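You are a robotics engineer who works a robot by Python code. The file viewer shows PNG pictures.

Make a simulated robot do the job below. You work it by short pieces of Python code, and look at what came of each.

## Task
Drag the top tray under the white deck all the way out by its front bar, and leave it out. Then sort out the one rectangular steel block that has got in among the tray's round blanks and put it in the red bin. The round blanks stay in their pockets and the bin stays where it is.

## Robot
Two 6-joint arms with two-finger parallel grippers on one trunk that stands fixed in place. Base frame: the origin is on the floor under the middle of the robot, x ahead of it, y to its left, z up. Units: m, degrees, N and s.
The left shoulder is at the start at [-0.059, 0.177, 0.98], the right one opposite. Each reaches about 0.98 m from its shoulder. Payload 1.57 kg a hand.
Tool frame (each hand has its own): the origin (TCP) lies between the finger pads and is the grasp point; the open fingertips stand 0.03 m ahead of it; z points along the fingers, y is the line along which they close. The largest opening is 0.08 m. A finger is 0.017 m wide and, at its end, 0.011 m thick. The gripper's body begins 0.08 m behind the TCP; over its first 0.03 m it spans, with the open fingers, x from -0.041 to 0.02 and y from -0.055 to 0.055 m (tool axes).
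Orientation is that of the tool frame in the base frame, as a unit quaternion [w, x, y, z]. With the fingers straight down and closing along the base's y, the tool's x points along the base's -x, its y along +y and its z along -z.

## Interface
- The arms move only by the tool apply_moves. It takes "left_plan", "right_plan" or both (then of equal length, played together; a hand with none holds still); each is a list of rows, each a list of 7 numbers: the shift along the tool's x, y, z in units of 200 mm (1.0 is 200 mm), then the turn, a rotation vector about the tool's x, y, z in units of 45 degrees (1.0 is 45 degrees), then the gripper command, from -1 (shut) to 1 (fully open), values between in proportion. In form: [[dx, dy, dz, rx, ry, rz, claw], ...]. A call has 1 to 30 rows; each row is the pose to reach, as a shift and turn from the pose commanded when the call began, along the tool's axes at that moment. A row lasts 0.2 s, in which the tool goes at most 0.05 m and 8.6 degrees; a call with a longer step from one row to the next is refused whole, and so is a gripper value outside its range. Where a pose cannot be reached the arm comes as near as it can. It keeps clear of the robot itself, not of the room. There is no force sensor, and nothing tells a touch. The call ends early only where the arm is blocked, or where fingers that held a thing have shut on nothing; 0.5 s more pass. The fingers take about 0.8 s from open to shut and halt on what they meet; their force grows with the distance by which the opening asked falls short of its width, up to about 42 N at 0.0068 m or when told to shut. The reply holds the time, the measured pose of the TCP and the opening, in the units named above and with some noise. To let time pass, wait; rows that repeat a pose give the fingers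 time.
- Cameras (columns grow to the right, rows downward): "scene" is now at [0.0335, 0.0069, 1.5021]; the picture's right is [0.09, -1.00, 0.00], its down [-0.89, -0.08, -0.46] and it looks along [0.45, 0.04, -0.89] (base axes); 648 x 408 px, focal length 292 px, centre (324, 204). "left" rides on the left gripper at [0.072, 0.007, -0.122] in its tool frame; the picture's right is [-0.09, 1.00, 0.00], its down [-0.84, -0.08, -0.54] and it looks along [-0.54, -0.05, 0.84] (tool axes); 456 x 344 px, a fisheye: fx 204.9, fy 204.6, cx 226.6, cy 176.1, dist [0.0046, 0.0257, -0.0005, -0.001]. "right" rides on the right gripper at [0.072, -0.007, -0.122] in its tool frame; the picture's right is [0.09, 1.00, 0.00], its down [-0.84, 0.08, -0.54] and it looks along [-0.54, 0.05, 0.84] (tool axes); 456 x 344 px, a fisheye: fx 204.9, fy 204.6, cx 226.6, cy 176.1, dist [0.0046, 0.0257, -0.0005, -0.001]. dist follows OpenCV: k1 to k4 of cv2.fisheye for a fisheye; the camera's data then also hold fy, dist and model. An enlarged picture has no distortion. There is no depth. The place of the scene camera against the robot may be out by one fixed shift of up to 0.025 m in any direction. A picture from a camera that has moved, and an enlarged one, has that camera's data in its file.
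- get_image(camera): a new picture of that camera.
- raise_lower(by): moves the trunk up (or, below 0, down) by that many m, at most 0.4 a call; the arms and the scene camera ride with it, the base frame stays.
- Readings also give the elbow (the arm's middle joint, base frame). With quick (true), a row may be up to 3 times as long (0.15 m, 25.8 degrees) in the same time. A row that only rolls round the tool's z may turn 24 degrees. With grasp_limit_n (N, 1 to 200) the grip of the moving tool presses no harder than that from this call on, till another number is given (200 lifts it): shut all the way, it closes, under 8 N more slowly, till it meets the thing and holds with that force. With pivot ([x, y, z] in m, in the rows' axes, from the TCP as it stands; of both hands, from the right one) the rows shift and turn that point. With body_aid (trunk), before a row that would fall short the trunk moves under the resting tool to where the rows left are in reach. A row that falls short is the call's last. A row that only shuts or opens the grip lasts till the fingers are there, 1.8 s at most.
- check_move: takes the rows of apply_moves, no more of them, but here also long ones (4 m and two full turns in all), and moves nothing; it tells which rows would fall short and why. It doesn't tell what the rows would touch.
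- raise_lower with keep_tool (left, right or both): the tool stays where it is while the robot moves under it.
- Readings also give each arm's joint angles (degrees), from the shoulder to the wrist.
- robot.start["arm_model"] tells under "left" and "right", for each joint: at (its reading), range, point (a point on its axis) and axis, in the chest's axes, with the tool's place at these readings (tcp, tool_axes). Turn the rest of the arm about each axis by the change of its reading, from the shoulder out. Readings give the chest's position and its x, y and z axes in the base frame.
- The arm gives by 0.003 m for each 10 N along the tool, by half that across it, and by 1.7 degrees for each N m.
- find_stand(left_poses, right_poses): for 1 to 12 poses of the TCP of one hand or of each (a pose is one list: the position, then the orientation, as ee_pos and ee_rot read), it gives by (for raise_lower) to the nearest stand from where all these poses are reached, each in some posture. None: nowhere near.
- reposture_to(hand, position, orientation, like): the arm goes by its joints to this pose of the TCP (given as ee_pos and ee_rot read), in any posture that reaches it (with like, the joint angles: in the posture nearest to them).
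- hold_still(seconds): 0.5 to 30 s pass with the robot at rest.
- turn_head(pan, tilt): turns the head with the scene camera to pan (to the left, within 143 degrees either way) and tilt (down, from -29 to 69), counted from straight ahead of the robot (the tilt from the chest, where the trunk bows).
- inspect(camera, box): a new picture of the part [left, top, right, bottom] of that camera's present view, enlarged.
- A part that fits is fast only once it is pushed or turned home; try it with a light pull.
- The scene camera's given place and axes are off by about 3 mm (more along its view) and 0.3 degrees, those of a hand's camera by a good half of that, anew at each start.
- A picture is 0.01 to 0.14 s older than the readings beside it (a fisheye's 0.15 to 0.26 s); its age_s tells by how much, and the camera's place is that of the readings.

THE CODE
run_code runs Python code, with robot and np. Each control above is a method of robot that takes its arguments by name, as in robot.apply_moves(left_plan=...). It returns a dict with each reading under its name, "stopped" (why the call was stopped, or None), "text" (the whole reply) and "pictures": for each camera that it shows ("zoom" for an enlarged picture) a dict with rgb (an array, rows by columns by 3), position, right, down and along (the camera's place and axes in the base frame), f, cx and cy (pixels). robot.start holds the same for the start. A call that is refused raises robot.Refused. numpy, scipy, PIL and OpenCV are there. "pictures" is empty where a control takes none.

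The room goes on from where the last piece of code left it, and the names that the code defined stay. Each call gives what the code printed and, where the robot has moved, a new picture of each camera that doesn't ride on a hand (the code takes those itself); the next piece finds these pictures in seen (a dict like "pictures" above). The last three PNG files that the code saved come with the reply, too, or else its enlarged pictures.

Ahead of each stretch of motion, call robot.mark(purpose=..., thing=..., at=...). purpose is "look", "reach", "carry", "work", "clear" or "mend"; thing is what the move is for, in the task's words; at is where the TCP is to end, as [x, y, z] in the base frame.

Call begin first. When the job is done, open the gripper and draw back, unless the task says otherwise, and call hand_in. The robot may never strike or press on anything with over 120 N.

Request:
begin()

```text
The code runs in /workdir/runs/start0.
clock: 0.0
left_ee_pos: [0.5343, 0.1964, 1.1667]
left_ee_rot: [0.0, 0.0, 1.0, 0.0]
left_width: 0.0804
left_joint angles: [2.3, 31.2, 0.0, 51.3, 0.3, 81.3, -2.3]
left_elbow: [0.1596, 0.1827, 1.2411]
right_ee_pos: [0.5304, -0.2354, 1.1055]
right_ee_rot: [0.0, 0.0, 1.0, -0.001]
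right_width: 0.0801
right_joint angles: [6.3, 23.9, 0.0, 68.5, 1.0, 81.3, -6.4]
right_elbow: [0.1263, -0.1934, 1.2677]
trunk travel left (down, up): [-0.263, 0.064]
chest position: [-0.0873, 0.0005, 0.9841]
chest axes: [[0.9885, -0.0002, -0.1513], [0.0002, 1.0, 0.0], [0.1513, 0.0, 0.9885]]
head pan, tilt: [5.3, 62.9]
at 0 s; pictures: scene
```

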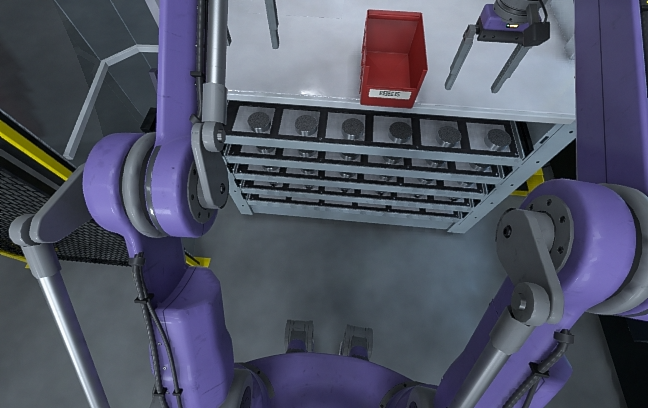

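```python
from PIL import Image
import json
s=robot.start
print(s.keys())
print(s['text'])
print(s['arm_model'])
for k,p in s['pictures'].items():
    print(k,{a:b for a,b in p.items() if a!='rgb'})
def save(p,name,sc=1):
    im=Image.fromarray(np.asarray(p['rgb']).astype(np.uint8))
    if sc!=1: im=im.resize((int(im.width*sc),int(im.height*sc)),Image.LANCZOS)
    im.save(name)
L0=robot.get_image(camera='left')['pictures']['left']
R0=robot.get_image(camera='right')['pictures']['right']
S0=robot.get_image(camera='scene')['pictures']['scene']
save(L0,'l.png',2);save(R0,'r.png',2);save(S0,'s.png',2)
```

```text
dict_keys(['stopped', 'text', 'clock', 'left_ee_pos', 'left_ee_rot', 'left_width', 'left_joint angles', 'left_elbow', 'right_ee_pos', 'right_ee_rot', 'right_width', 'right_joint angles', 'right_elbow', 'trunk travel left (down, up)', 'chest position', 'chest axes', 'head pan, tilt', 'pictures', 'arm_model'])
clock: 0.0
left_ee_pos: [0.5343, 0.1964, 1.1667]
left_ee_rot: [0.0, 0.0, 1.0, 0.0]
left_width: 0.0804
left_joint angles: [2.3, 31.2, 0.0, 51.3, 0.3, 81.3, -2.3]
left_elbow: [0.1596, 0.1827, 1.2411]
right_ee_pos: [0.5304, -0.2354, 1.1055]
right_ee_rot: [0.0, 0.0, 1.0, -0.001]
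right_width: 0.0801
right_joint angles: [6.3, 23.9, 0.0, 68.5, 1.0, 81.3, -6.4]
right_elbow: [0.1263, -0.1934, 1.2677]
trunk travel left (down, up): [-0.263, 0.064]
chest position: [-0.0873, 0.0005, 0.9841]
chest axes: [[0.9885, -0.0002, -0.1513], [0.0002, 1.0, 0.0], [0.1513, 0.0, 0.9885]]
head pan, tilt: [5.3, 62.9]
{'left': {'at': [2.3, 31.2, 0.0, 51.31, 0.35, 81.3, -2.34], 'range': [[-129.0, 129.0], [-52.0, 84.0], [0.0, 0.0], [28.0, 167.0], [-164.0, 164.0], [-115.0, 115.0], [-172.0, 172.0]], 'point': [[0.03, 0.1766, -0.1619], [0.03, 0.1766, 0.0], [0.0833, 0.1787, 0.0881], [0.2076, 0.1837, 0.2936], [0.4547, 0.1936, 0.4916], [0.5546, 0.1976, 0.4916], [0.5645, 0.1976, 0.4274]], 'axis': [[0.0, 0.0, 1.0], [0.0, 0.0, 0.0], [0.0, 0.0, 0.0], [0.0, 0.0, 0.0], [-0.9992, -0.0401, 0.0], [-0.0401, 0.9992, -0.0061], [-0.1513, -0.0001, 0.9885]], 'slides': [False, False, False, False, False, False, False], 'tcp': [0.5879, 0.1976, 0.2741], 'tool_axes': [[-0.9885, 0.0002, -0.1513], [0.0002, 1.0, 0.0001], [0.1513, 0.0001, -0.9885]]}, 'right': {'at': [6.32, 23.86, 0.0, 68.55, 0.97, 81.33, -6.39], 'range': [[-129.0, 129.0], [-52.0, 84.0], [0.0, 0.0], [28.0, 167.0], [-164.0, 164.0], [-115.0, 115.0], [-172.0, 172.0]], 'point': [[0.03, -0.1766, -0.1619], [0.03, -0.1766, 0.0], [0.0714, -0.1811, 0.0942], [0.168, -0.1919, 0.3139], [0.4611, -0.2243, 0.4297], [0.5604, -0.2353, 0.4297], [0.5703, -0.2353, 0.3655]], 'axis': [[0.0, 0.0, -1.0], [0.0, 0.0, 0.0], [0.0, 0.0, 0.0], [0.0, 0.0, 0.0], [0.9939, -0.1101, 0.0], [0.1101, 0.9938, 0.017], [0.1516, 0.0001, -0.9885]], 'slides': [False, False, False, False, False, False, False], 'tcp': [0.5938, -0.2353, 0.2123], 'tool_axes': [[-0.9885, 0.0002, -0.1516], [0.0002, 1.0, 0.0001], [0.1516, 0.0001, -0.9885]]}}
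scene {'position': array([0.0335, 0.0069, 1.5021]), 'right': array([ 0.0929, -0.9957,  0.    ]), 'down': array([-0.8862, -0.0827, -0.4559]), 'along': array([ 0.4539,  0.0424, -0.89  ]), 'f': 292.0, 'cx': 324.0, 'cy': 204.0, 'age_s': 0.027}
right {'position': array([ 0.4591, -0.2412,  1.2257]), 'right': array([-9.210e-02,  9.958e-01,  7.000e-04]), 'down': array([0.8356, 0.0769, 0.544 ]), 'along': array([ 0.5416,  0.0508, -0.8391]), 'f': 204.9, 'cx': 226.6, 'cy': 176.1, 'fy': 204.6, 'dist': array([ 0.0046,  0.0257, -0.0005, -0.001 ]), 'model': 'fisheye', 'age_s': 0.185}
left {'position': array([0.4619, 0.2051, 1.289 ]), 'right': array([9.320e-02, 9.956e-01, 5.000e-04]), 'down': array([ 0.8364, -0.0786,  0.5425]), 'along': array([ 0.5401, -0.0502, -0.8401]), 'f': 204.9, 'cx': 226.6, 'cy': 176.1, 'fy': 204.6, 'dist': array([ 0.0046,  0.0257, -0.0005, -0.001 ]), 'model': 'fisheye', 'age_s': 0.222}
at 0 s; pictures: l.png, r.png, s.png
```

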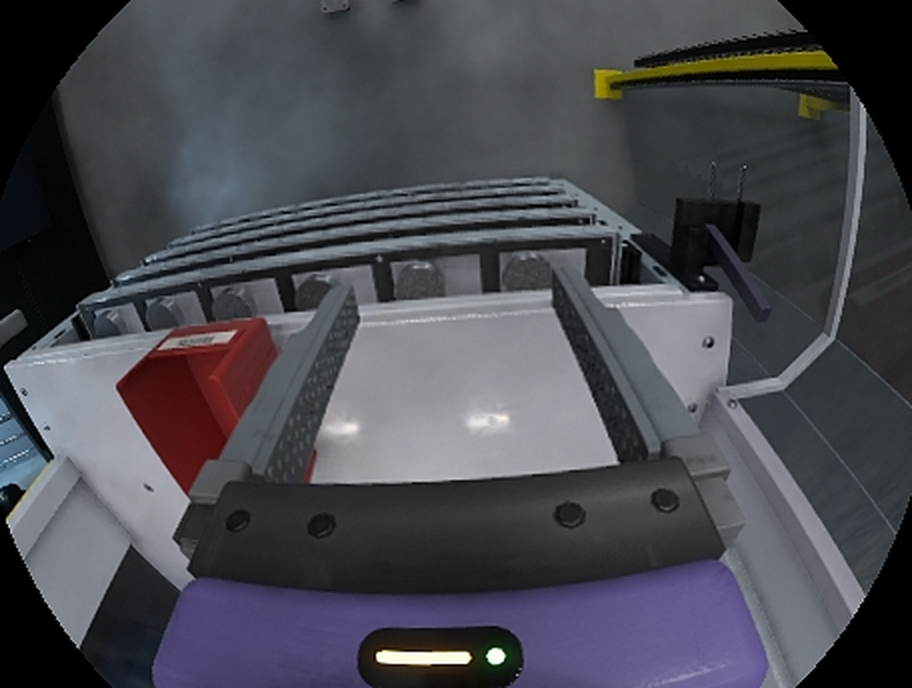

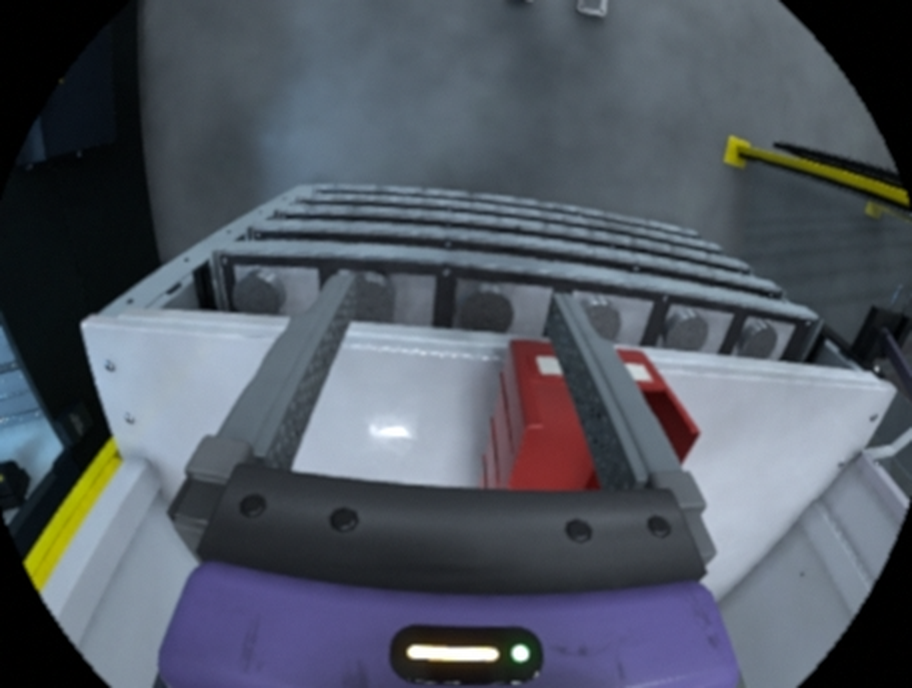

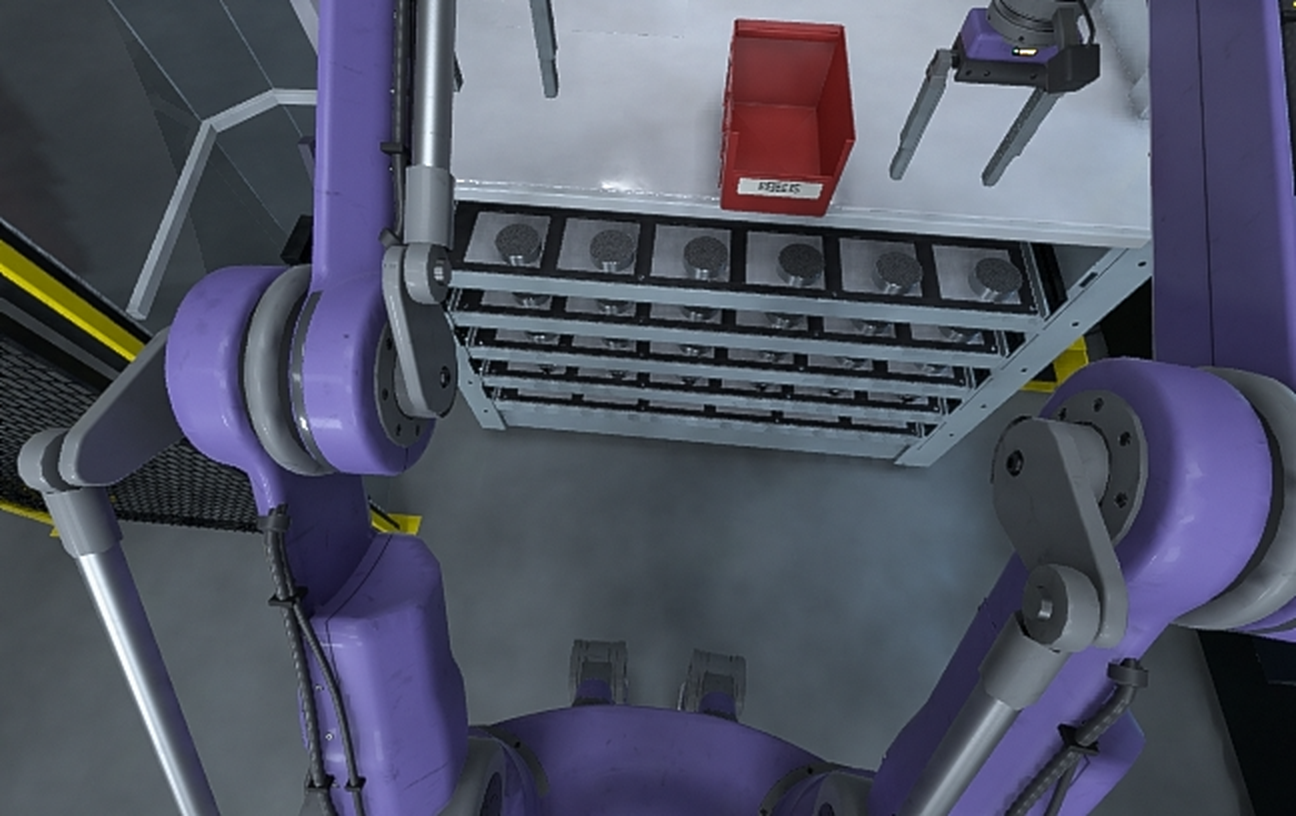

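```python
Z1=robot.inspect(camera='scene',box=[215,85,375,205])['pictures']['zoom']
Z2=robot.inspect(camera='scene',box=[400,95,580,225])['pictures']['zoom']
Z3=robot.inspect(camera='scene',box=[310,90,430,180])['pictures']['zoom']
for z in (Z1,Z2,Z3): print(z['rgb'].shape,{a:b for a,b in z.items() if a!='rgb'})
```

```text
(408, 648, 3) {'position': array([0.0335, 0.0069, 1.5021]), 'right': array([ 0.0929, -0.9957,  0.    ]), 'down': array([-0.8862, -0.0827, -0.4559]), 'along': array([ 0.4539,  0.0424, -0.89  ]), 'f': 992.6, 'cx': 422.6, 'cy': 404.6, 'age_s': 0.027}
(408, 648, 3) {'position': array([0.0335, 0.0069, 1.5021]), 'right': array([ 0.0929, -0.9957,  0.    ]), 'down': array([-0.8862, -0.0827, -0.4559]), 'along': array([ 0.4539,  0.0424, -0.89  ]), 'f': 916.3, 'cx': -197.0, 'cy': 342.1, 'age_s': 0.027}
(408, 648, 3) {'position': array([0.0335, 0.0069, 1.5021]), 'right': array([ 0.0929, -0.9957,  0.    ]), 'down': array([-0.8862, -0.0827, -0.4559]), 'along': array([ 0.4539,  0.0424, -0.89  ]), 'f': 1323.5, 'cx': 115.5, 'cy': 516.8, 'age_s': 0.027}
at 0 s; pictures: 005_zoom.png, 006_zoom.png, 007_zoom.png
```

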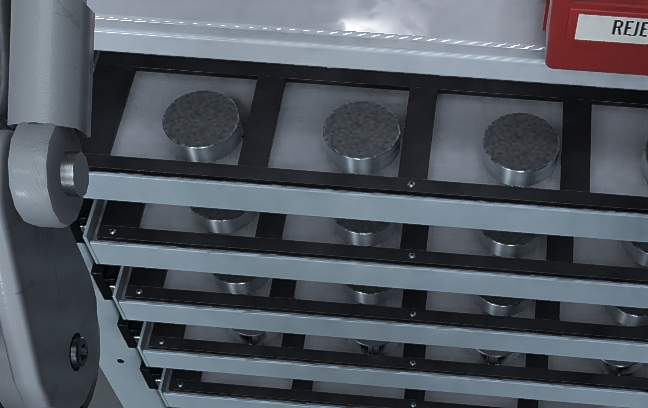

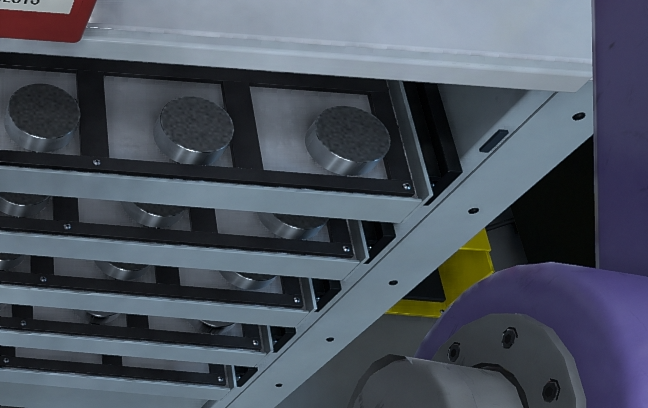

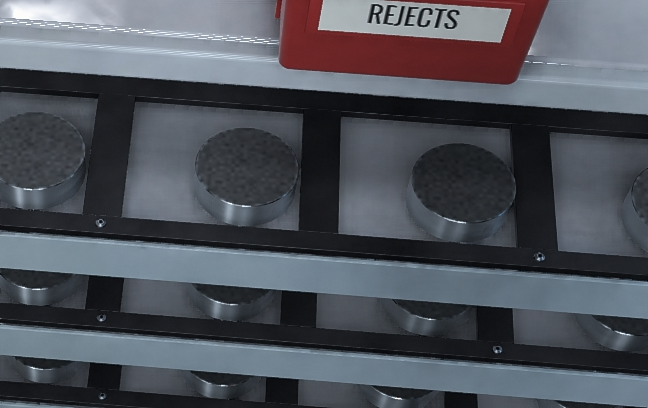

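```python
import cv2
def ray(p,u,v):
    if p.get('model')=='fisheye':
        K=np.array([[p['f'],0,p['cx']],[0,p['fy'],p['cy']],[0,0,1]])
        xd=(u-p['cx'])/p['f']; yd=(v-p['cy'])/p['fy']; td=np.hypot(xd,yd); k=p['dist']; t=td
        for i in range(30):
            f=t*(1+k[0]*t**2+k[1]*t**4+k[2]*t**6+k[3]*t**8)-td
            df=1+3*k[0]*t**2+5*k[1]*t**4+7*k[2]*t**6+9*k[3]*t**8
            t-=f/df
        d=np.array([xd/td*np.sin(t),yd/td*np.sin(t),np.cos(t)]) if td>1e-9 else np.array([0,0,1.])
    else:
        d=np.array([(u-p['cx'])/p['f'],(v-p['cy'])/p.get('fy',p['f']),1.])
    w=d[0]*np.array(p['right'])+d[1]*np.array(p['down'])+d[2]*np.array(p['along'])
    return np.array(p['position'],float),w/np.linalg.norm(w)
def proj(p,X):
    d=np.array(X,float)-p['position']; x,y,z=d@p['right'],d@p['down'],d@p['along']
    if p.get('model')=='fisheye':
        r=np.hypot(x,y); t=np.arctan2(r,z); k=p['dist']
        td=t*(1+k[0]*t**2+k[1]*t**4+k[2]*t**6+k[3]*t**8)
        return np.array([p['cx']+p['f']*td*x/r,p['cy']+p['fy']*td*y/r])
    return np.array([p['cx']+p['f']*x/z,p['cy']+p.get('fy',p['f'])*y/z])
def tri(obs):
    A=np.zeros((3,3));b=np.zeros(3);rs=[]
    for p,u,v in obs:
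        o,d=ray(p,u,v);M=np.eye(3)-np.outer(d,d);A+=M;b+=M@o;rs.append((o,M))
    X=np.linalg.solve(A,b)
    return X,[float(np.linalg.norm(M@(X-o))) for o,M in rs]
def onz(p,u,v,z):
    o,d=ray(p,u,v);return o+d*(z-o[2])/d[2]
np.set_printoptions(precision=4,suppress=True)
ZR1=robot.inspect(camera='right',box=[90,90,250,190])['pictures']['zoom']
ZR2=robot.inspect(camera='right',box=[190,90,350,190])['pictures']['zoom']
ZL1=robot.inspect(camera='left',box=[170,80,330,180])['pictures']['zoom']
for z in (ZR1,ZR2,ZL1): print(z['rgb'].shape,{a:b for a,b in z.items() if a!='rgb'})
save(ZR1,'a.png',2);save(ZR2,'b.png',2);save(ZL1,'c.png',2)
```

```text
(456, 456, 3) {'position': array([ 0.4591, -0.2412,  1.2257]), 'right': array([-0.0921,  0.9958,  0.0007]), 'down': array([0.8356, 0.0769, 0.544 ]), 'along': array([ 0.5416,  0.0508, -0.8391]), 'f': 476.7, 'cx': 397.7, 'cy': 334.4, 'age_s': 0.185}
(456, 456, 3) {'position': array([ 0.4591, -0.2412,  1.2257]), 'right': array([-0.0921,  0.9958,  0.0007]), 'down': array([0.8356, 0.0769, 0.544 ]), 'along': array([ 0.5416,  0.0508, -0.8391]), 'f': 494.7, 'cx': 94.8, 'cy': 334.8, 'age_s': 0.185}
(456, 456, 3) {'position': array([0.4619, 0.2051, 1.289 ]), 'right': array([0.0932, 0.9956, 0.0005]), 'down': array([ 0.8364, -0.0786,  0.5425]), 'along': array([ 0.5401, -0.0502, -0.8401]), 'f': 505.0, 'cx': 154.3, 'cy': 362.9, 'age_s': 0.222}
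at 0 s; pictures: a.png, b.png, c.png
```

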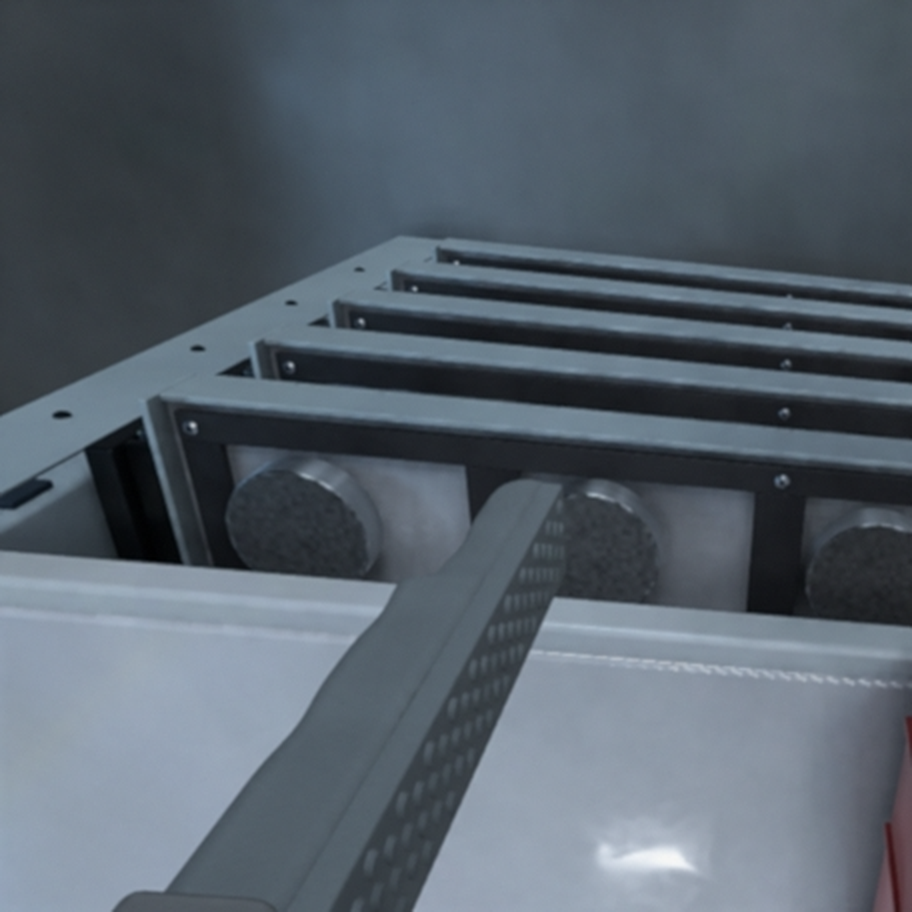

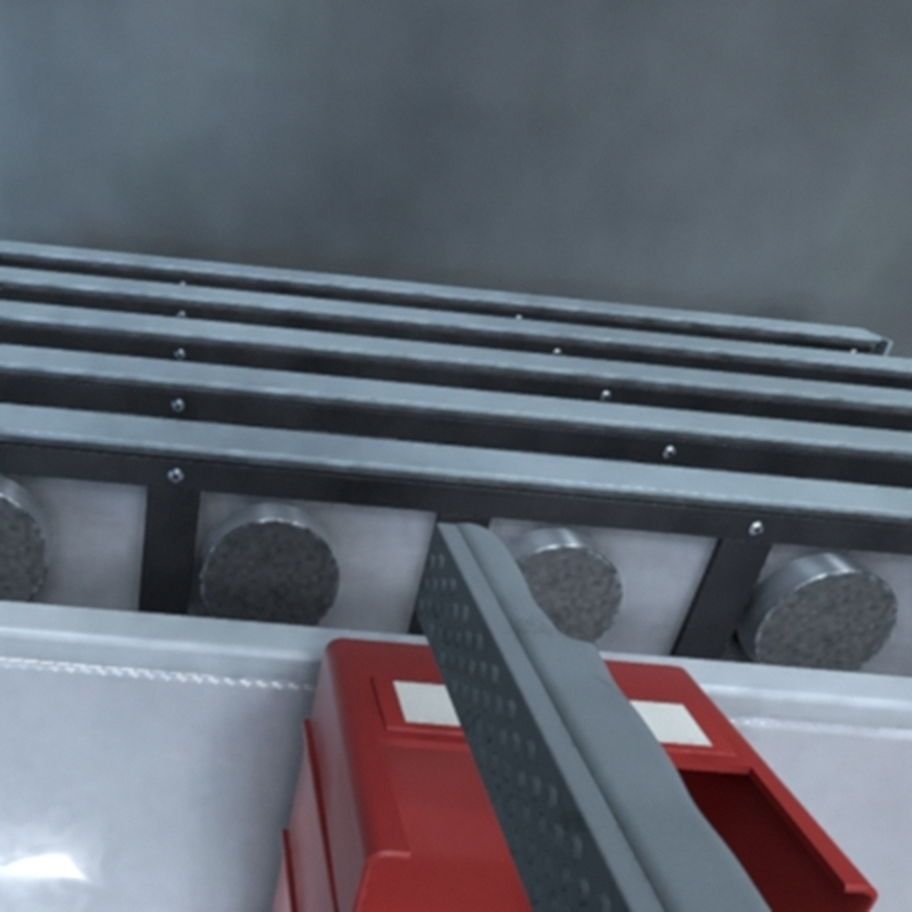

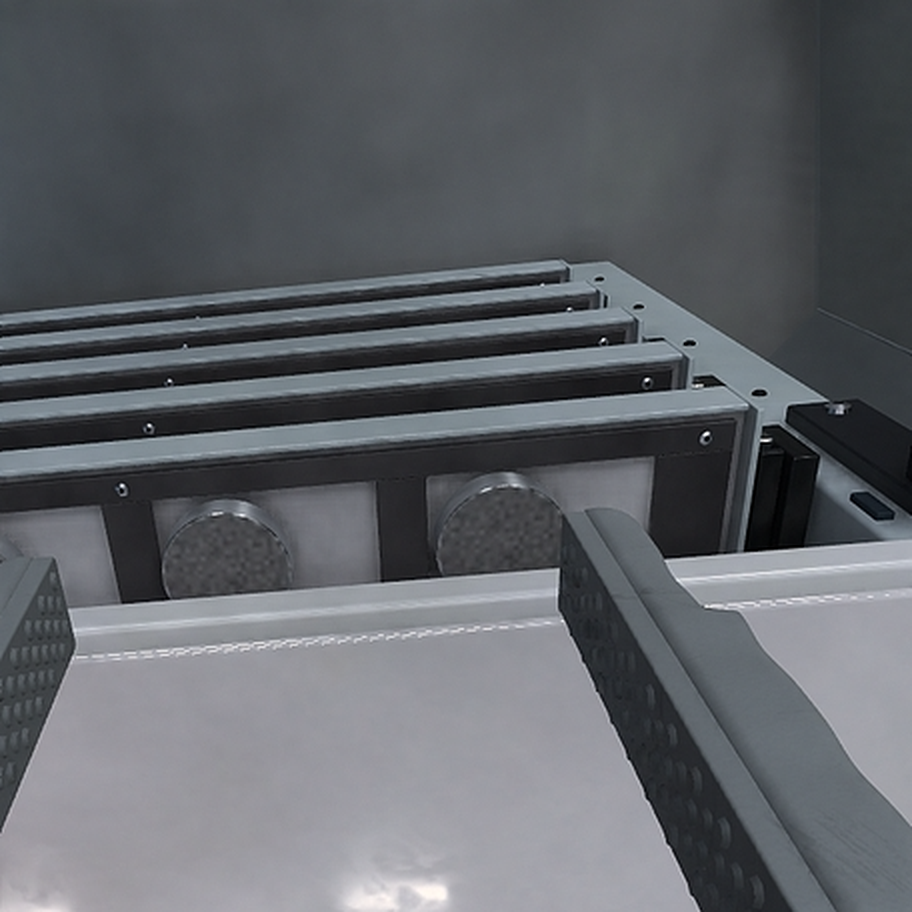

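```python
print('A',tri([(Z2,407,186),(ZR1,95.5,214)]))
print('B',tri([(Z2,97,162),(Z3,540,257),(ZR1,391,240.5),(ZR2,88,237)]))
print('C',tri([(Z3,101,222),(Z1,411,184),(ZR2,378,263.5),(ZL1,61,244.5)]))
print('C hands',tri([(ZR2,378,263.5),(ZL1,61,244.5)]))
print('C2 hands',tri([(ZR2,334.5,226),(ZL1,74.5,214.5)]))
print('C2 all',tri([(ZR2,334.5,226),(ZL1,74.5,214.5),(Z3,101,317),(Z1,412,255)]))
print('C3 hands',tri([(ZR2,302.5,197.5),(ZL1,84.5,191.5)]))
ZL2=robot.inspect(camera='left',box=[30,110,190,210])['pictures']['zoom']
ZR3=robot.inspect(camera='right',box=[320,110,450,210])['pictures']['zoom']
ZL3=robot.inspect(camera='left',box=[270,95,340,150])['pictures']['zoom']
save(ZL2,'a.png',2);save(ZR3,'b.png',2);save(ZL3,'c.png',2)
```

```text
A (array([ 0.6464, -0.5381,  0.7539]), [0.0063438024108370865, 0.006343802410837182])
B (array([ 0.642 , -0.2322,  0.7638]), [0.0021258463725897865, 0.002222970972609017, 0.002251066469393466, 0.0021055754406805764])
C (array([0.651, 0.078, 0.748]), [0.004324020964405348, 0.003517490030263228, 0.0013441185757890528, 0.008461430235417875])
C hands (array([0.6512, 0.082 , 0.7389]), [0.003265241427116116, 0.003265241427116155])
C2 hands (array([0.6515, 0.0822, 0.6249]), [0.003733375919094358, 0.0037333759190946603])
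C2 all (array([0.6511, 0.0785, 0.6336]), [0.0016148898141023936, 0.0077817059521269995, 0.0031464879932105953, 0.003203473825460145])
C3 hands (array([0.651 , 0.0822, 0.5101]), [0.003931381167359452, 0.003931381167359389])
at 0 s; pictures: a.png, b.png, c.png
```

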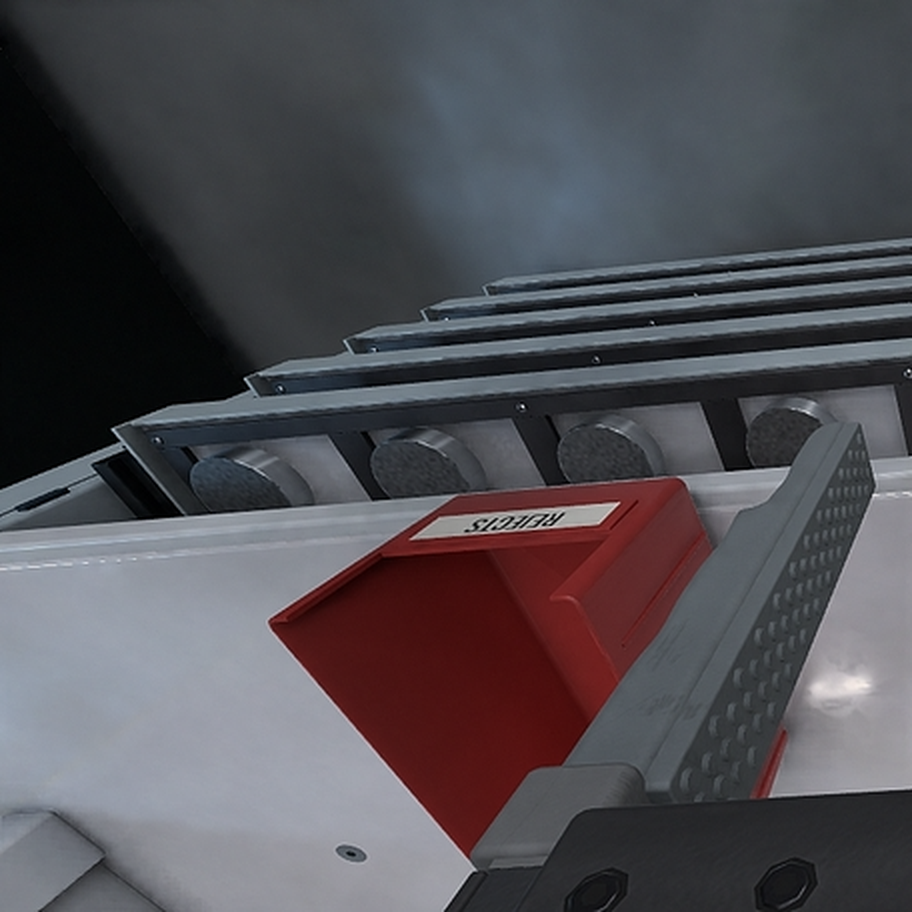

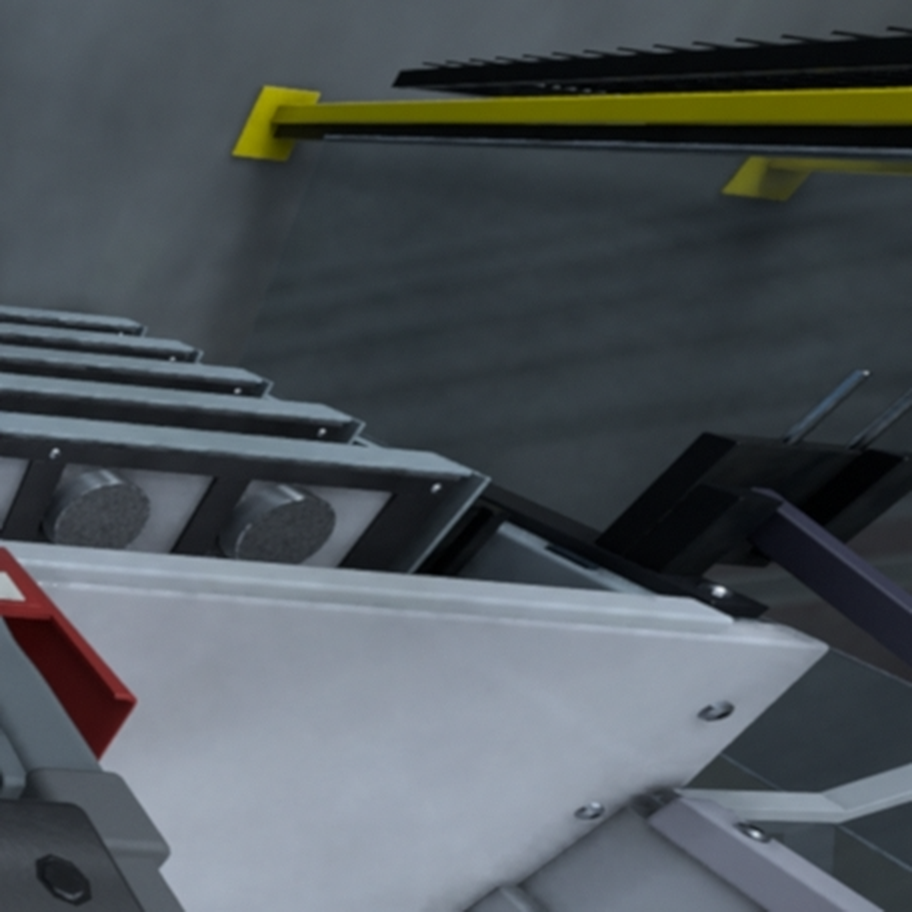

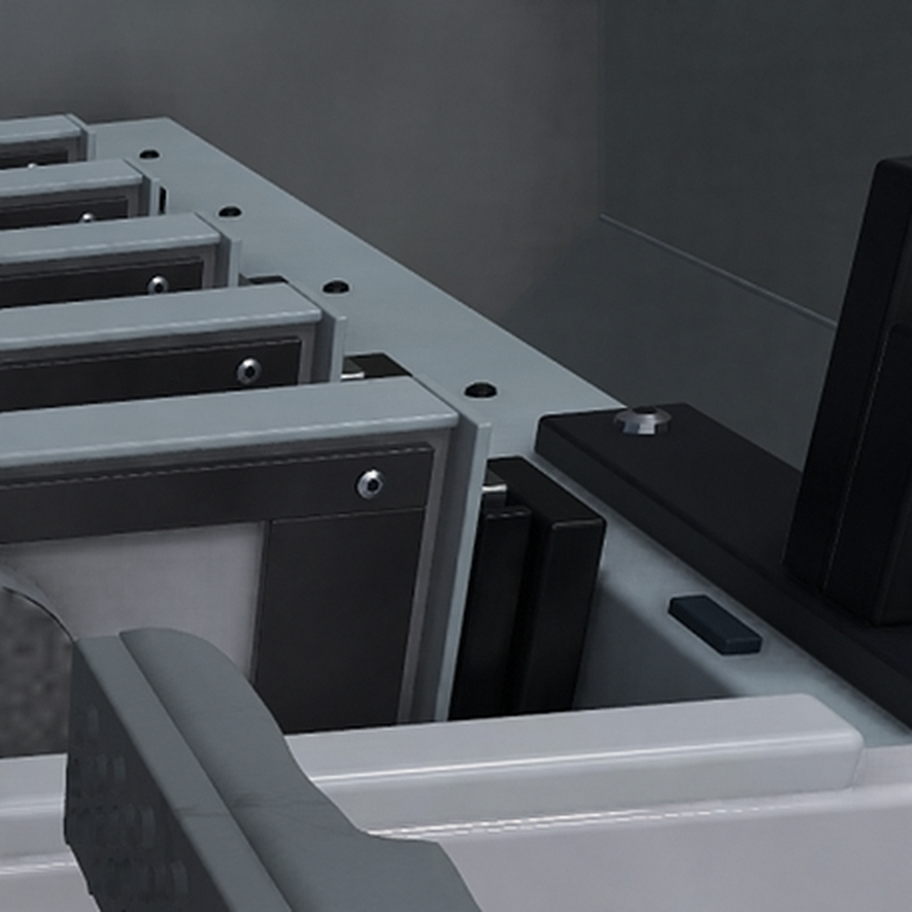

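```python
Z4=robot.inspect(camera='scene',box=[470,125,560,185])['pictures']['zoom']
ZR4=robot.inspect(camera='right',box=[90,105,150,160])['pictures']['zoom']
ZL4=robot.inspect(camera='left',box=[25,125,85,180])['pictures']['zoom']
save(Z4,'a.png',2);save(ZR4,'b.png',2);save(ZL4,'c.png',2)
```

```text
at 0 s; pictures: a.png, b.png, c.png
```

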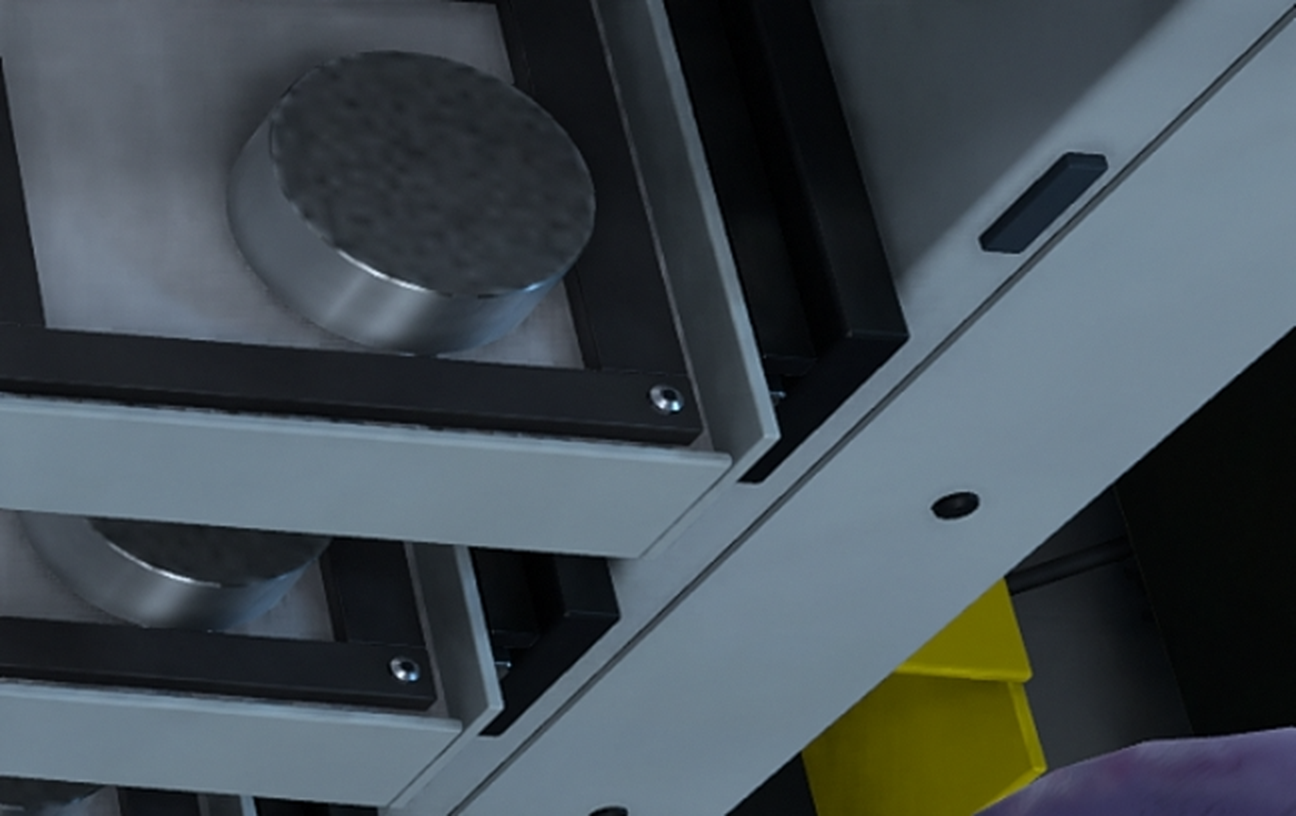

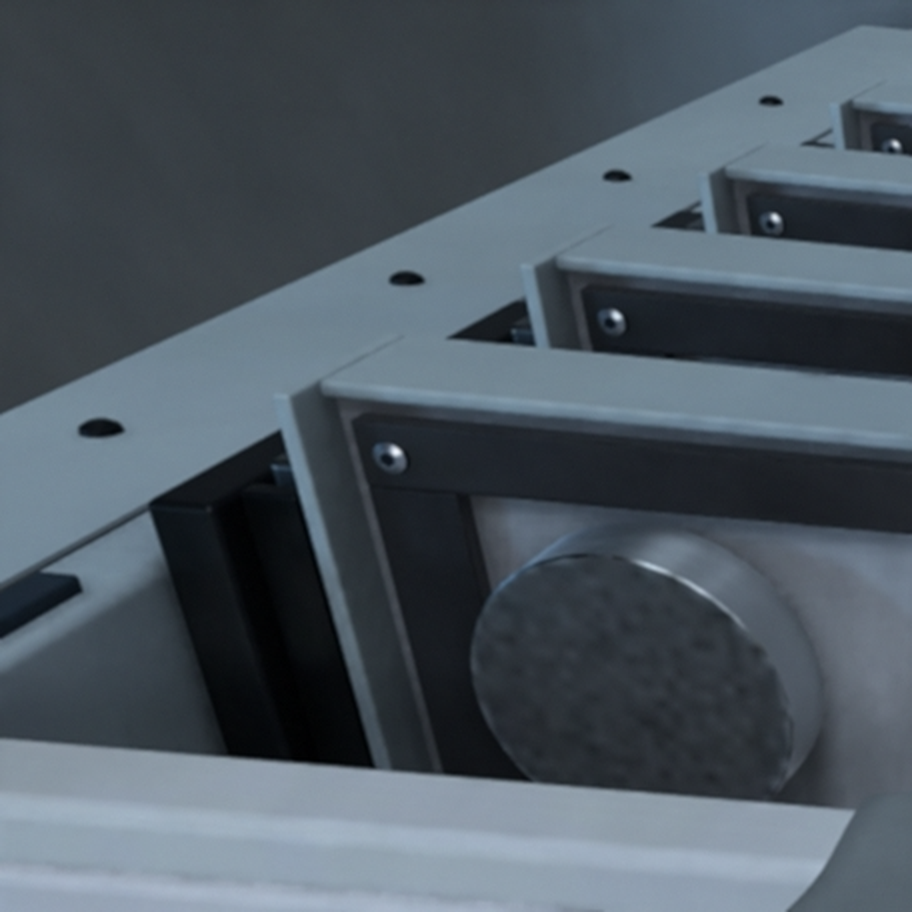

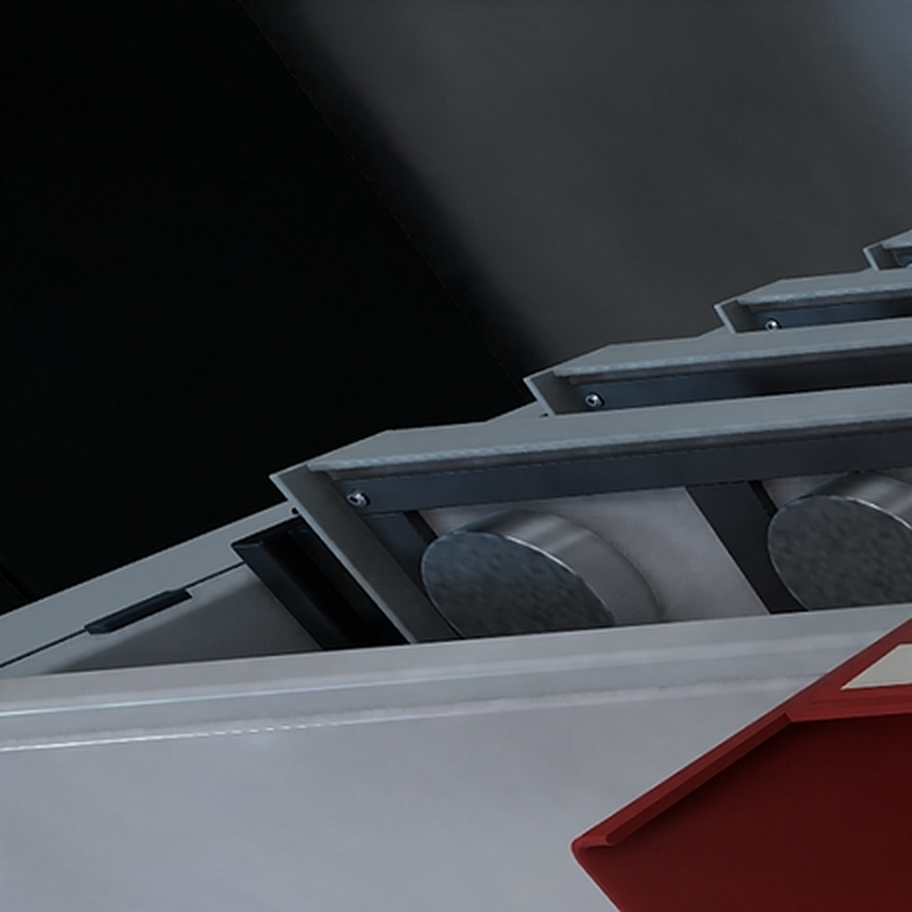

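```python
from scipy.optimize import least_squares
from scipy.spatial.transform import Rotation as Rot
h=lambda p,u,v:(p,u/2,v/2)
for z in (Z1,Z2,Z3,Z4,S0): z['cam']='S'
for z in (ZR1,ZR2,ZR3,ZR4,R0): z['cam']='R'
for z in (ZL1,ZL2,ZL3,ZL4,L0): z['cam']='L'
P={
'A':[h(Z4,666,399),h(ZR4,389,458),h(ZL4,357,498)],
'A2':[h(Z4,404,669),h(ZR4,611,321),h(ZL4,594,400)],
'wallR':[h(Z4,779,437),h(ZR4,276,396),h(ZL4,270,476)],
'barTR':[h(Z4,731,462),h(ZR4,321,383),h(ZL4,308,466)],
'barBR':[h(Z4,638,557),h(ZR4,402,337),h(ZL4,387,431)],
'rail':[h(Z4,908,337),h(ZR4,150,506),h(ZL4,231,544)],
'B':[(Z3,540,257),(ZR2,88,237),h(ZL2,521,408)],
'B2':[(Z3,497,349),h(ZR2,178,405),h(ZL2,596,360)],
'C':[(Z3,101,222),(ZR2,378,263.5),(ZL1,61,244.5)],
'C2':[(ZR2,334.5,226),(ZL1,74.5,214.5),(Z3,101,317)],
'C3':[(ZR2,302.5,197.5),(ZL1,84.5,191.5),(Z3,102,396)],
'D':[h(ZL3,370,484),h(ZR3,436,487)],
'D2':[h(ZL3,248,371),h(ZR3,322,432),(Z1,112,231)],
'D3':[h(ZL3,157,285),h(ZR3,238,391),(Z1,139,291)],
'wallL':[h(ZL3,491,423),h(ZR3,491,478)],
'barTL':[h(ZL3,458,413),h(ZR3,473,471)],
'barBL':[h(ZL3,412,377),h(ZR3,432,452)],
}
def adj(p,c):
    q=dict(p); R=np.array([p['right'],p['down'],p['along']]).T
    R2=R@Rot.from_rotvec(c[3:]).as_matrix()
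    q['position']=np.array(p['position'])+R@c[:3];q['right'],q['down'],q['along']=R2.T
    return q
def BA(P,extra=None,verbose=True):
    names=list(P); X0=np.array([tri(P[n])[0] for n in names])
    def res(x):
        C={'S':x[:6],'L':x[6:12],'R':x[12:18]};X=dict(zip(names,x[18:].reshape(-1,3)));r=[]
        for n in names:
            for p,u,v in P[n]:
                r+=list((proj(adj(p,C[p['cam']]),X[n])-[u,v])/0.8)
        r+=list(C['S'][:3]/0.012)+list(C['S'][3:]/np.radians(0.3))
        for k in 'LR': r+=list(C[k][:3]/0.002)+list(C[k][3:]/np.radians(0.2))
        if extra: r+=extra(X)
        return np.array(r)
    o=least_squares(res,np.r_[np.zeros(18),X0.ravel()],x_scale=0.01)
    x=o.x;C={'S':x[:6],'L':x[6:12],'R':x[12:18]};X=dict(zip(names,x[18:].reshape(-1,3)))
    if verbose:
        print('cost',o.cost,len(o.fun))
        for k in C: print(k,C[k][:3],np.degrees(C[k][3:]))
        for n in X: print(n,X[n])
    return C,X
def ex(X):
    r=[(X[a][2]-X['A'][2])/0.0005 for a in 'BCD']+[(X[a+'2'][2]-X['A2'][2])/0.0005 for a in 'BCD']
    for a,b in (('A','A2'),('B','B2'),('C','C2'),('C2','C3'),('D','D2'),('D2','D3')): r+=[(X[a][1]-X[b][1])/0.0005]
    for a,b in (('C2','C3'),('D2','D3')): r+=[(X[a][0]-X[b][0])/0.0005]
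    return r
CC,XX=BA(P,ex)
```

```text
cost 11.525974098445666 126
S [-0.0096  0.0067  0.011 ] [ 0.0637  0.1583 -0.134 ]
L [0.0002 0.0013 0.0014] [-0.1534  0.0974 -0.0269]
R [-0.0001 -0.0011 -0.0017] [ 0.1297  0.0199 -0.0677]
A [ 0.6507 -0.5417  0.7385]
A2 [ 0.6509 -0.5417  0.623 ]
wallR [ 0.635  -0.5584  0.7472]
barTR [ 0.6353 -0.5544  0.7362]
barBR [ 0.6339 -0.5539  0.7008]
rail [ 0.6605 -0.5884  0.7551]
B [ 0.6509 -0.2305  0.7386]
B2 [ 0.6515 -0.2304  0.623 ]
C [0.652  0.0829 0.7385]
C2 [0.6522 0.0831 0.623 ]
C3 [0.6521 0.0832 0.5063]
D [0.6525 0.4074 0.7384]
D2 [0.6524 0.4076 0.6231]
D3 [0.6522 0.4077 0.5076]
wallL [0.6365 0.4332 0.7469]
barTL [0.6363 0.4285 0.7368]
barBL [0.6362 0.4288 0.7015]
at 0 s; pictures: none, as the robot has not moved
```

```python
Z5=robot.inspect(camera='scene',box=[320,0,470,120])['pictures']['zoom'];Z5['cam']='S'
ZR5=robot.inspect(camera='right',box=[230,150,360,260])['pictures']['zoom'];ZR5['cam']='R'
Z6=robot.inspect(camera='scene',box=[180,250,480,408])['pictures']['zoom'];Z6['cam']='S'
save(Z5,'a.png',2);save(ZR5,'b.png',2);save(Z6,'c.png',2)
```

```text
at 0 s; pictures: a.png, b.png, c.png
```

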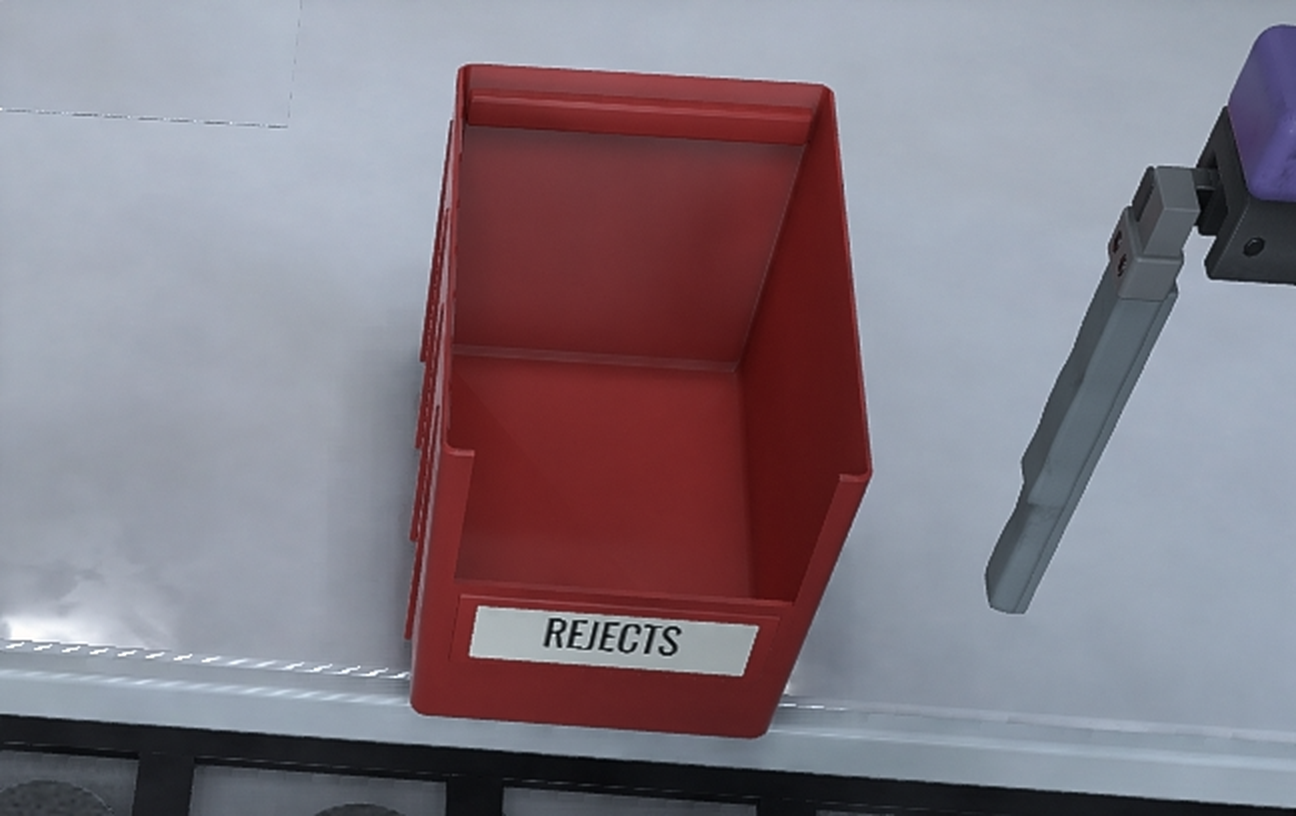

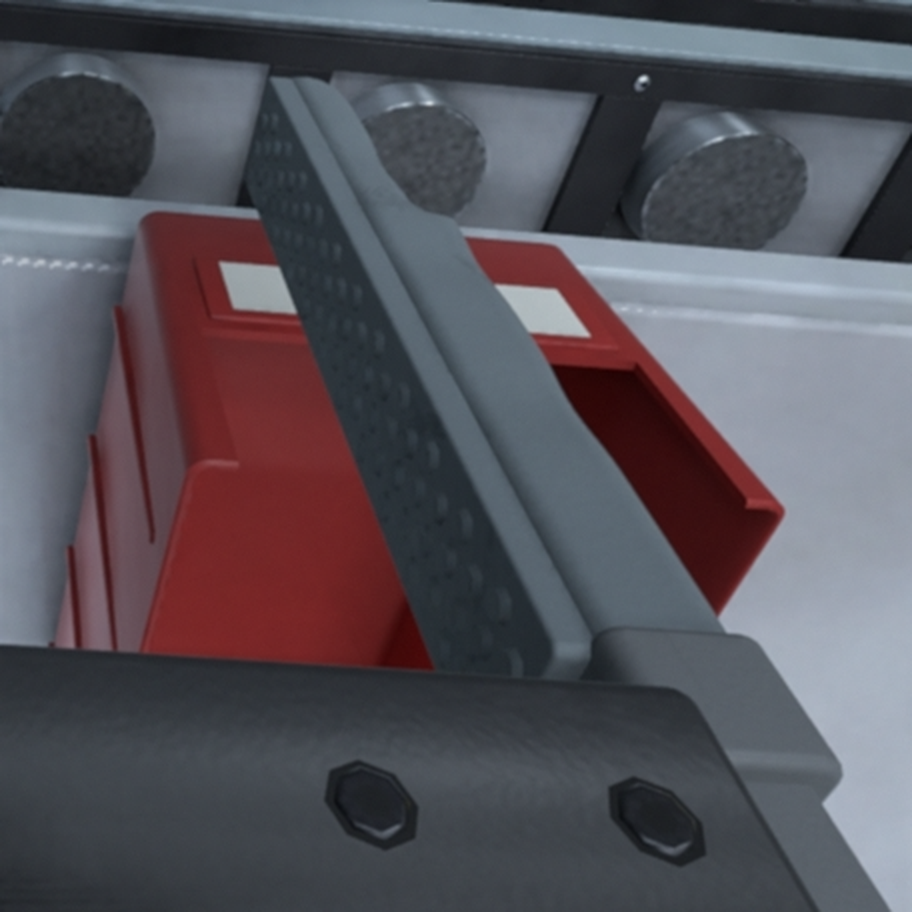

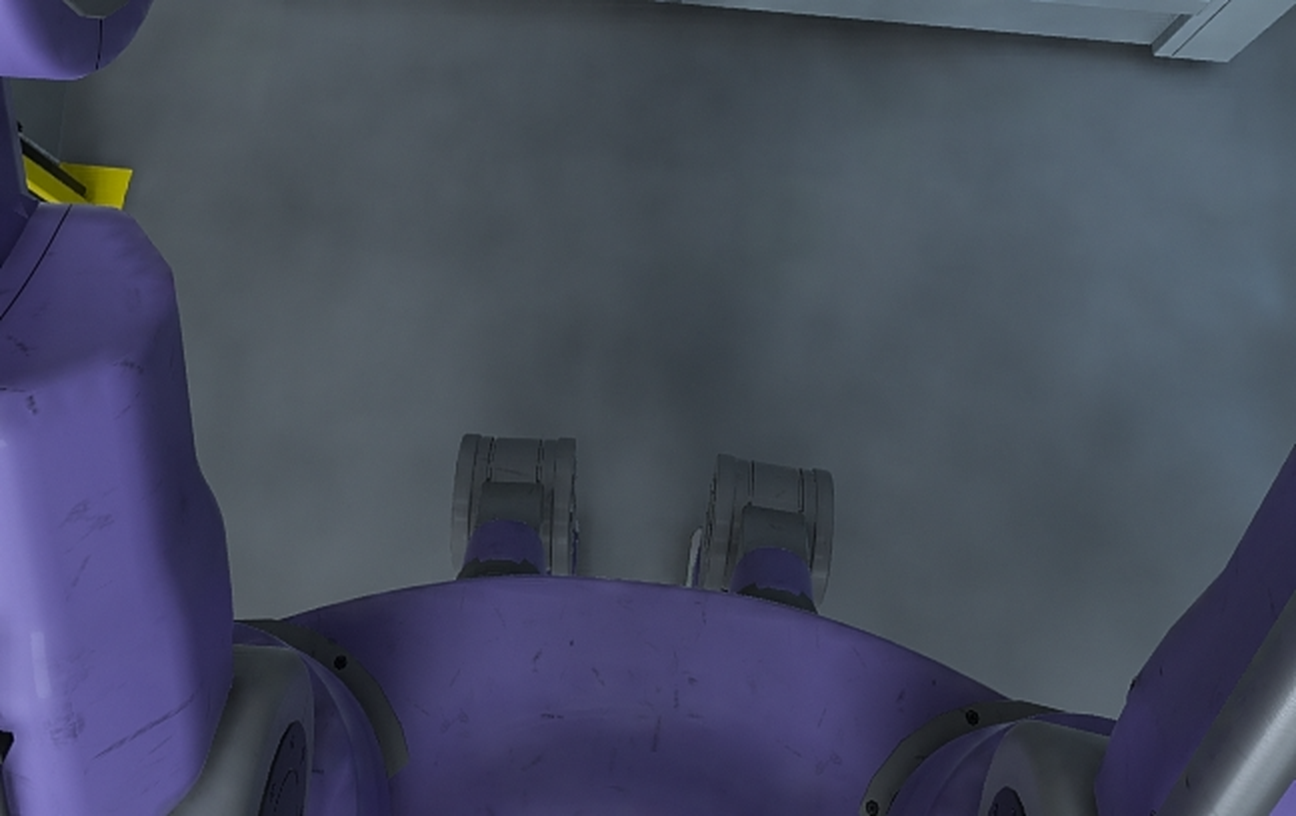

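```python
A=lambda p:adj(p,CC[p['cam']])
def T(*obs): 
    X,r=tri([(A(p),u/2,v/2) for p,u,v in obs]);return X,np.round(r,4)
print('bin top front right',T((Z5,870,474),(ZR5,190,463),(ZL2,270,622)))
print('bin top front left',T((Z5,443,447),(ZR5,783,510),(ZL2,578,599)))
print('bin bot front right',T((Z5,765,736),(ZR5,145,214)))
print('bin bot front left',T((Z5,414,711),(ZR5,556,245),(ZL2,682,479)))
print('front wall top left',T((Z5,457,582),(ZR5,636,366)))
print('label',T((Z5,468,656),(ZR5,561,288),(ZL2,620,502)),T((Z5,743,676),(ZR5,220,263),(ZL2,438,517)))
print('deck lip left end', T((ZL3,862,738),(ZR3,733,617)),T((ZL3,812,694),(ZR3,692,598)))
def Q(R):
    q=Rot.from_matrix(R).as_quat();return [q[3],q[0],q[1],q[2]]
def RQ(q): return Rot.from_quat([q[1],q[2],q[3],q[0]]).as_matrix()
def Rzy(z,y):
    z=np.array(z,float);z/=np.linalg.norm(z);y=np.array(y,float);y-=z*(y@z);y/=np.linalg.norm(y);return np.array([np.cross(y,z),y,z]).T
for hand,ys in (('left',(0.0,0.2,0.35)),('right',(-0.1,-0.3,-0.45))):
  for y in ys:
    for xe in (0.63,0.5,0.4,0.3):
        R=Rzy([1,0,0],[0,0,1])
        poses=[[x,y,0.72]+Q(R) for x in np.linspace(0.63,xe,4)]
        r=robot.find_stand(**{hand+'_poses':poses})
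        print(hand,y,xe,r['text'])
```

```text
bin top front right (array([ 0.6457, -0.1728,  1.0227]), array([0.0016, 0.0012, 0.0004]))
bin top front left (array([ 0.6465, -0.0249,  1.0224]), array([0.0008, 0.0003, 0.0007]))
bin bot front right (array([ 0.6478, -0.1692,  0.9013]), array([0., 0.]))
bin bot front left (array([ 0.6485, -0.0289,  0.8998]), array([0.0006, 0.0006, 0.    ]))
front wall top left (array([ 0.6449, -0.0369,  0.9686]), array([0.0003, 0.0003]))
label (array([ 0.6417, -0.0458,  0.9365]), array([0.0003, 0.0003, 0.0002])) (array([ 0.642 , -0.1515,  0.9362]), array([0.0003, 0.0003, 0.0002]))
deck lip left end (array([0.6608, 0.4566, 0.893 ]), array([0.0006, 0.0006])) (array([0.6605, 0.4567, 0.8725]), array([0.0001, 0.0001]))
left 0.0 0.63 by: 0.0
left 0.0 0.5 by: -0.2
left 0.0 0.4 by: None
left 0.0 0.3 by: None
left 0.2 0.63 by: 0.0
left 0.2 0.5 by: -0.2
left 0.2 0.4 by: None
left 0.2 0.3 by: None
left 0.35 0.63 by: 0.0
left 0.35 0.5 by: -0.2
left 0.35 0.4 by: None
left 0.35 0.3 by: None
right -0.1 0.63 by: 0.0
right -0.1 0.5 by: -0.2
right -0.1 0.4 by: None
right -0.1 0.3 by: None
right -0.3 0.63 by: 0.0
right -0.3 0.5 by: -0.2
right -0.3 0.4 by: None
right -0.3 0.3 by: None
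right -0.45 0.63 by: 0.0
right -0.45 0.5 by: -0.1
right -0.45 0.4 by: -0.2
right -0.45 0.3 by: None
at 0 s; pictures: scene
```

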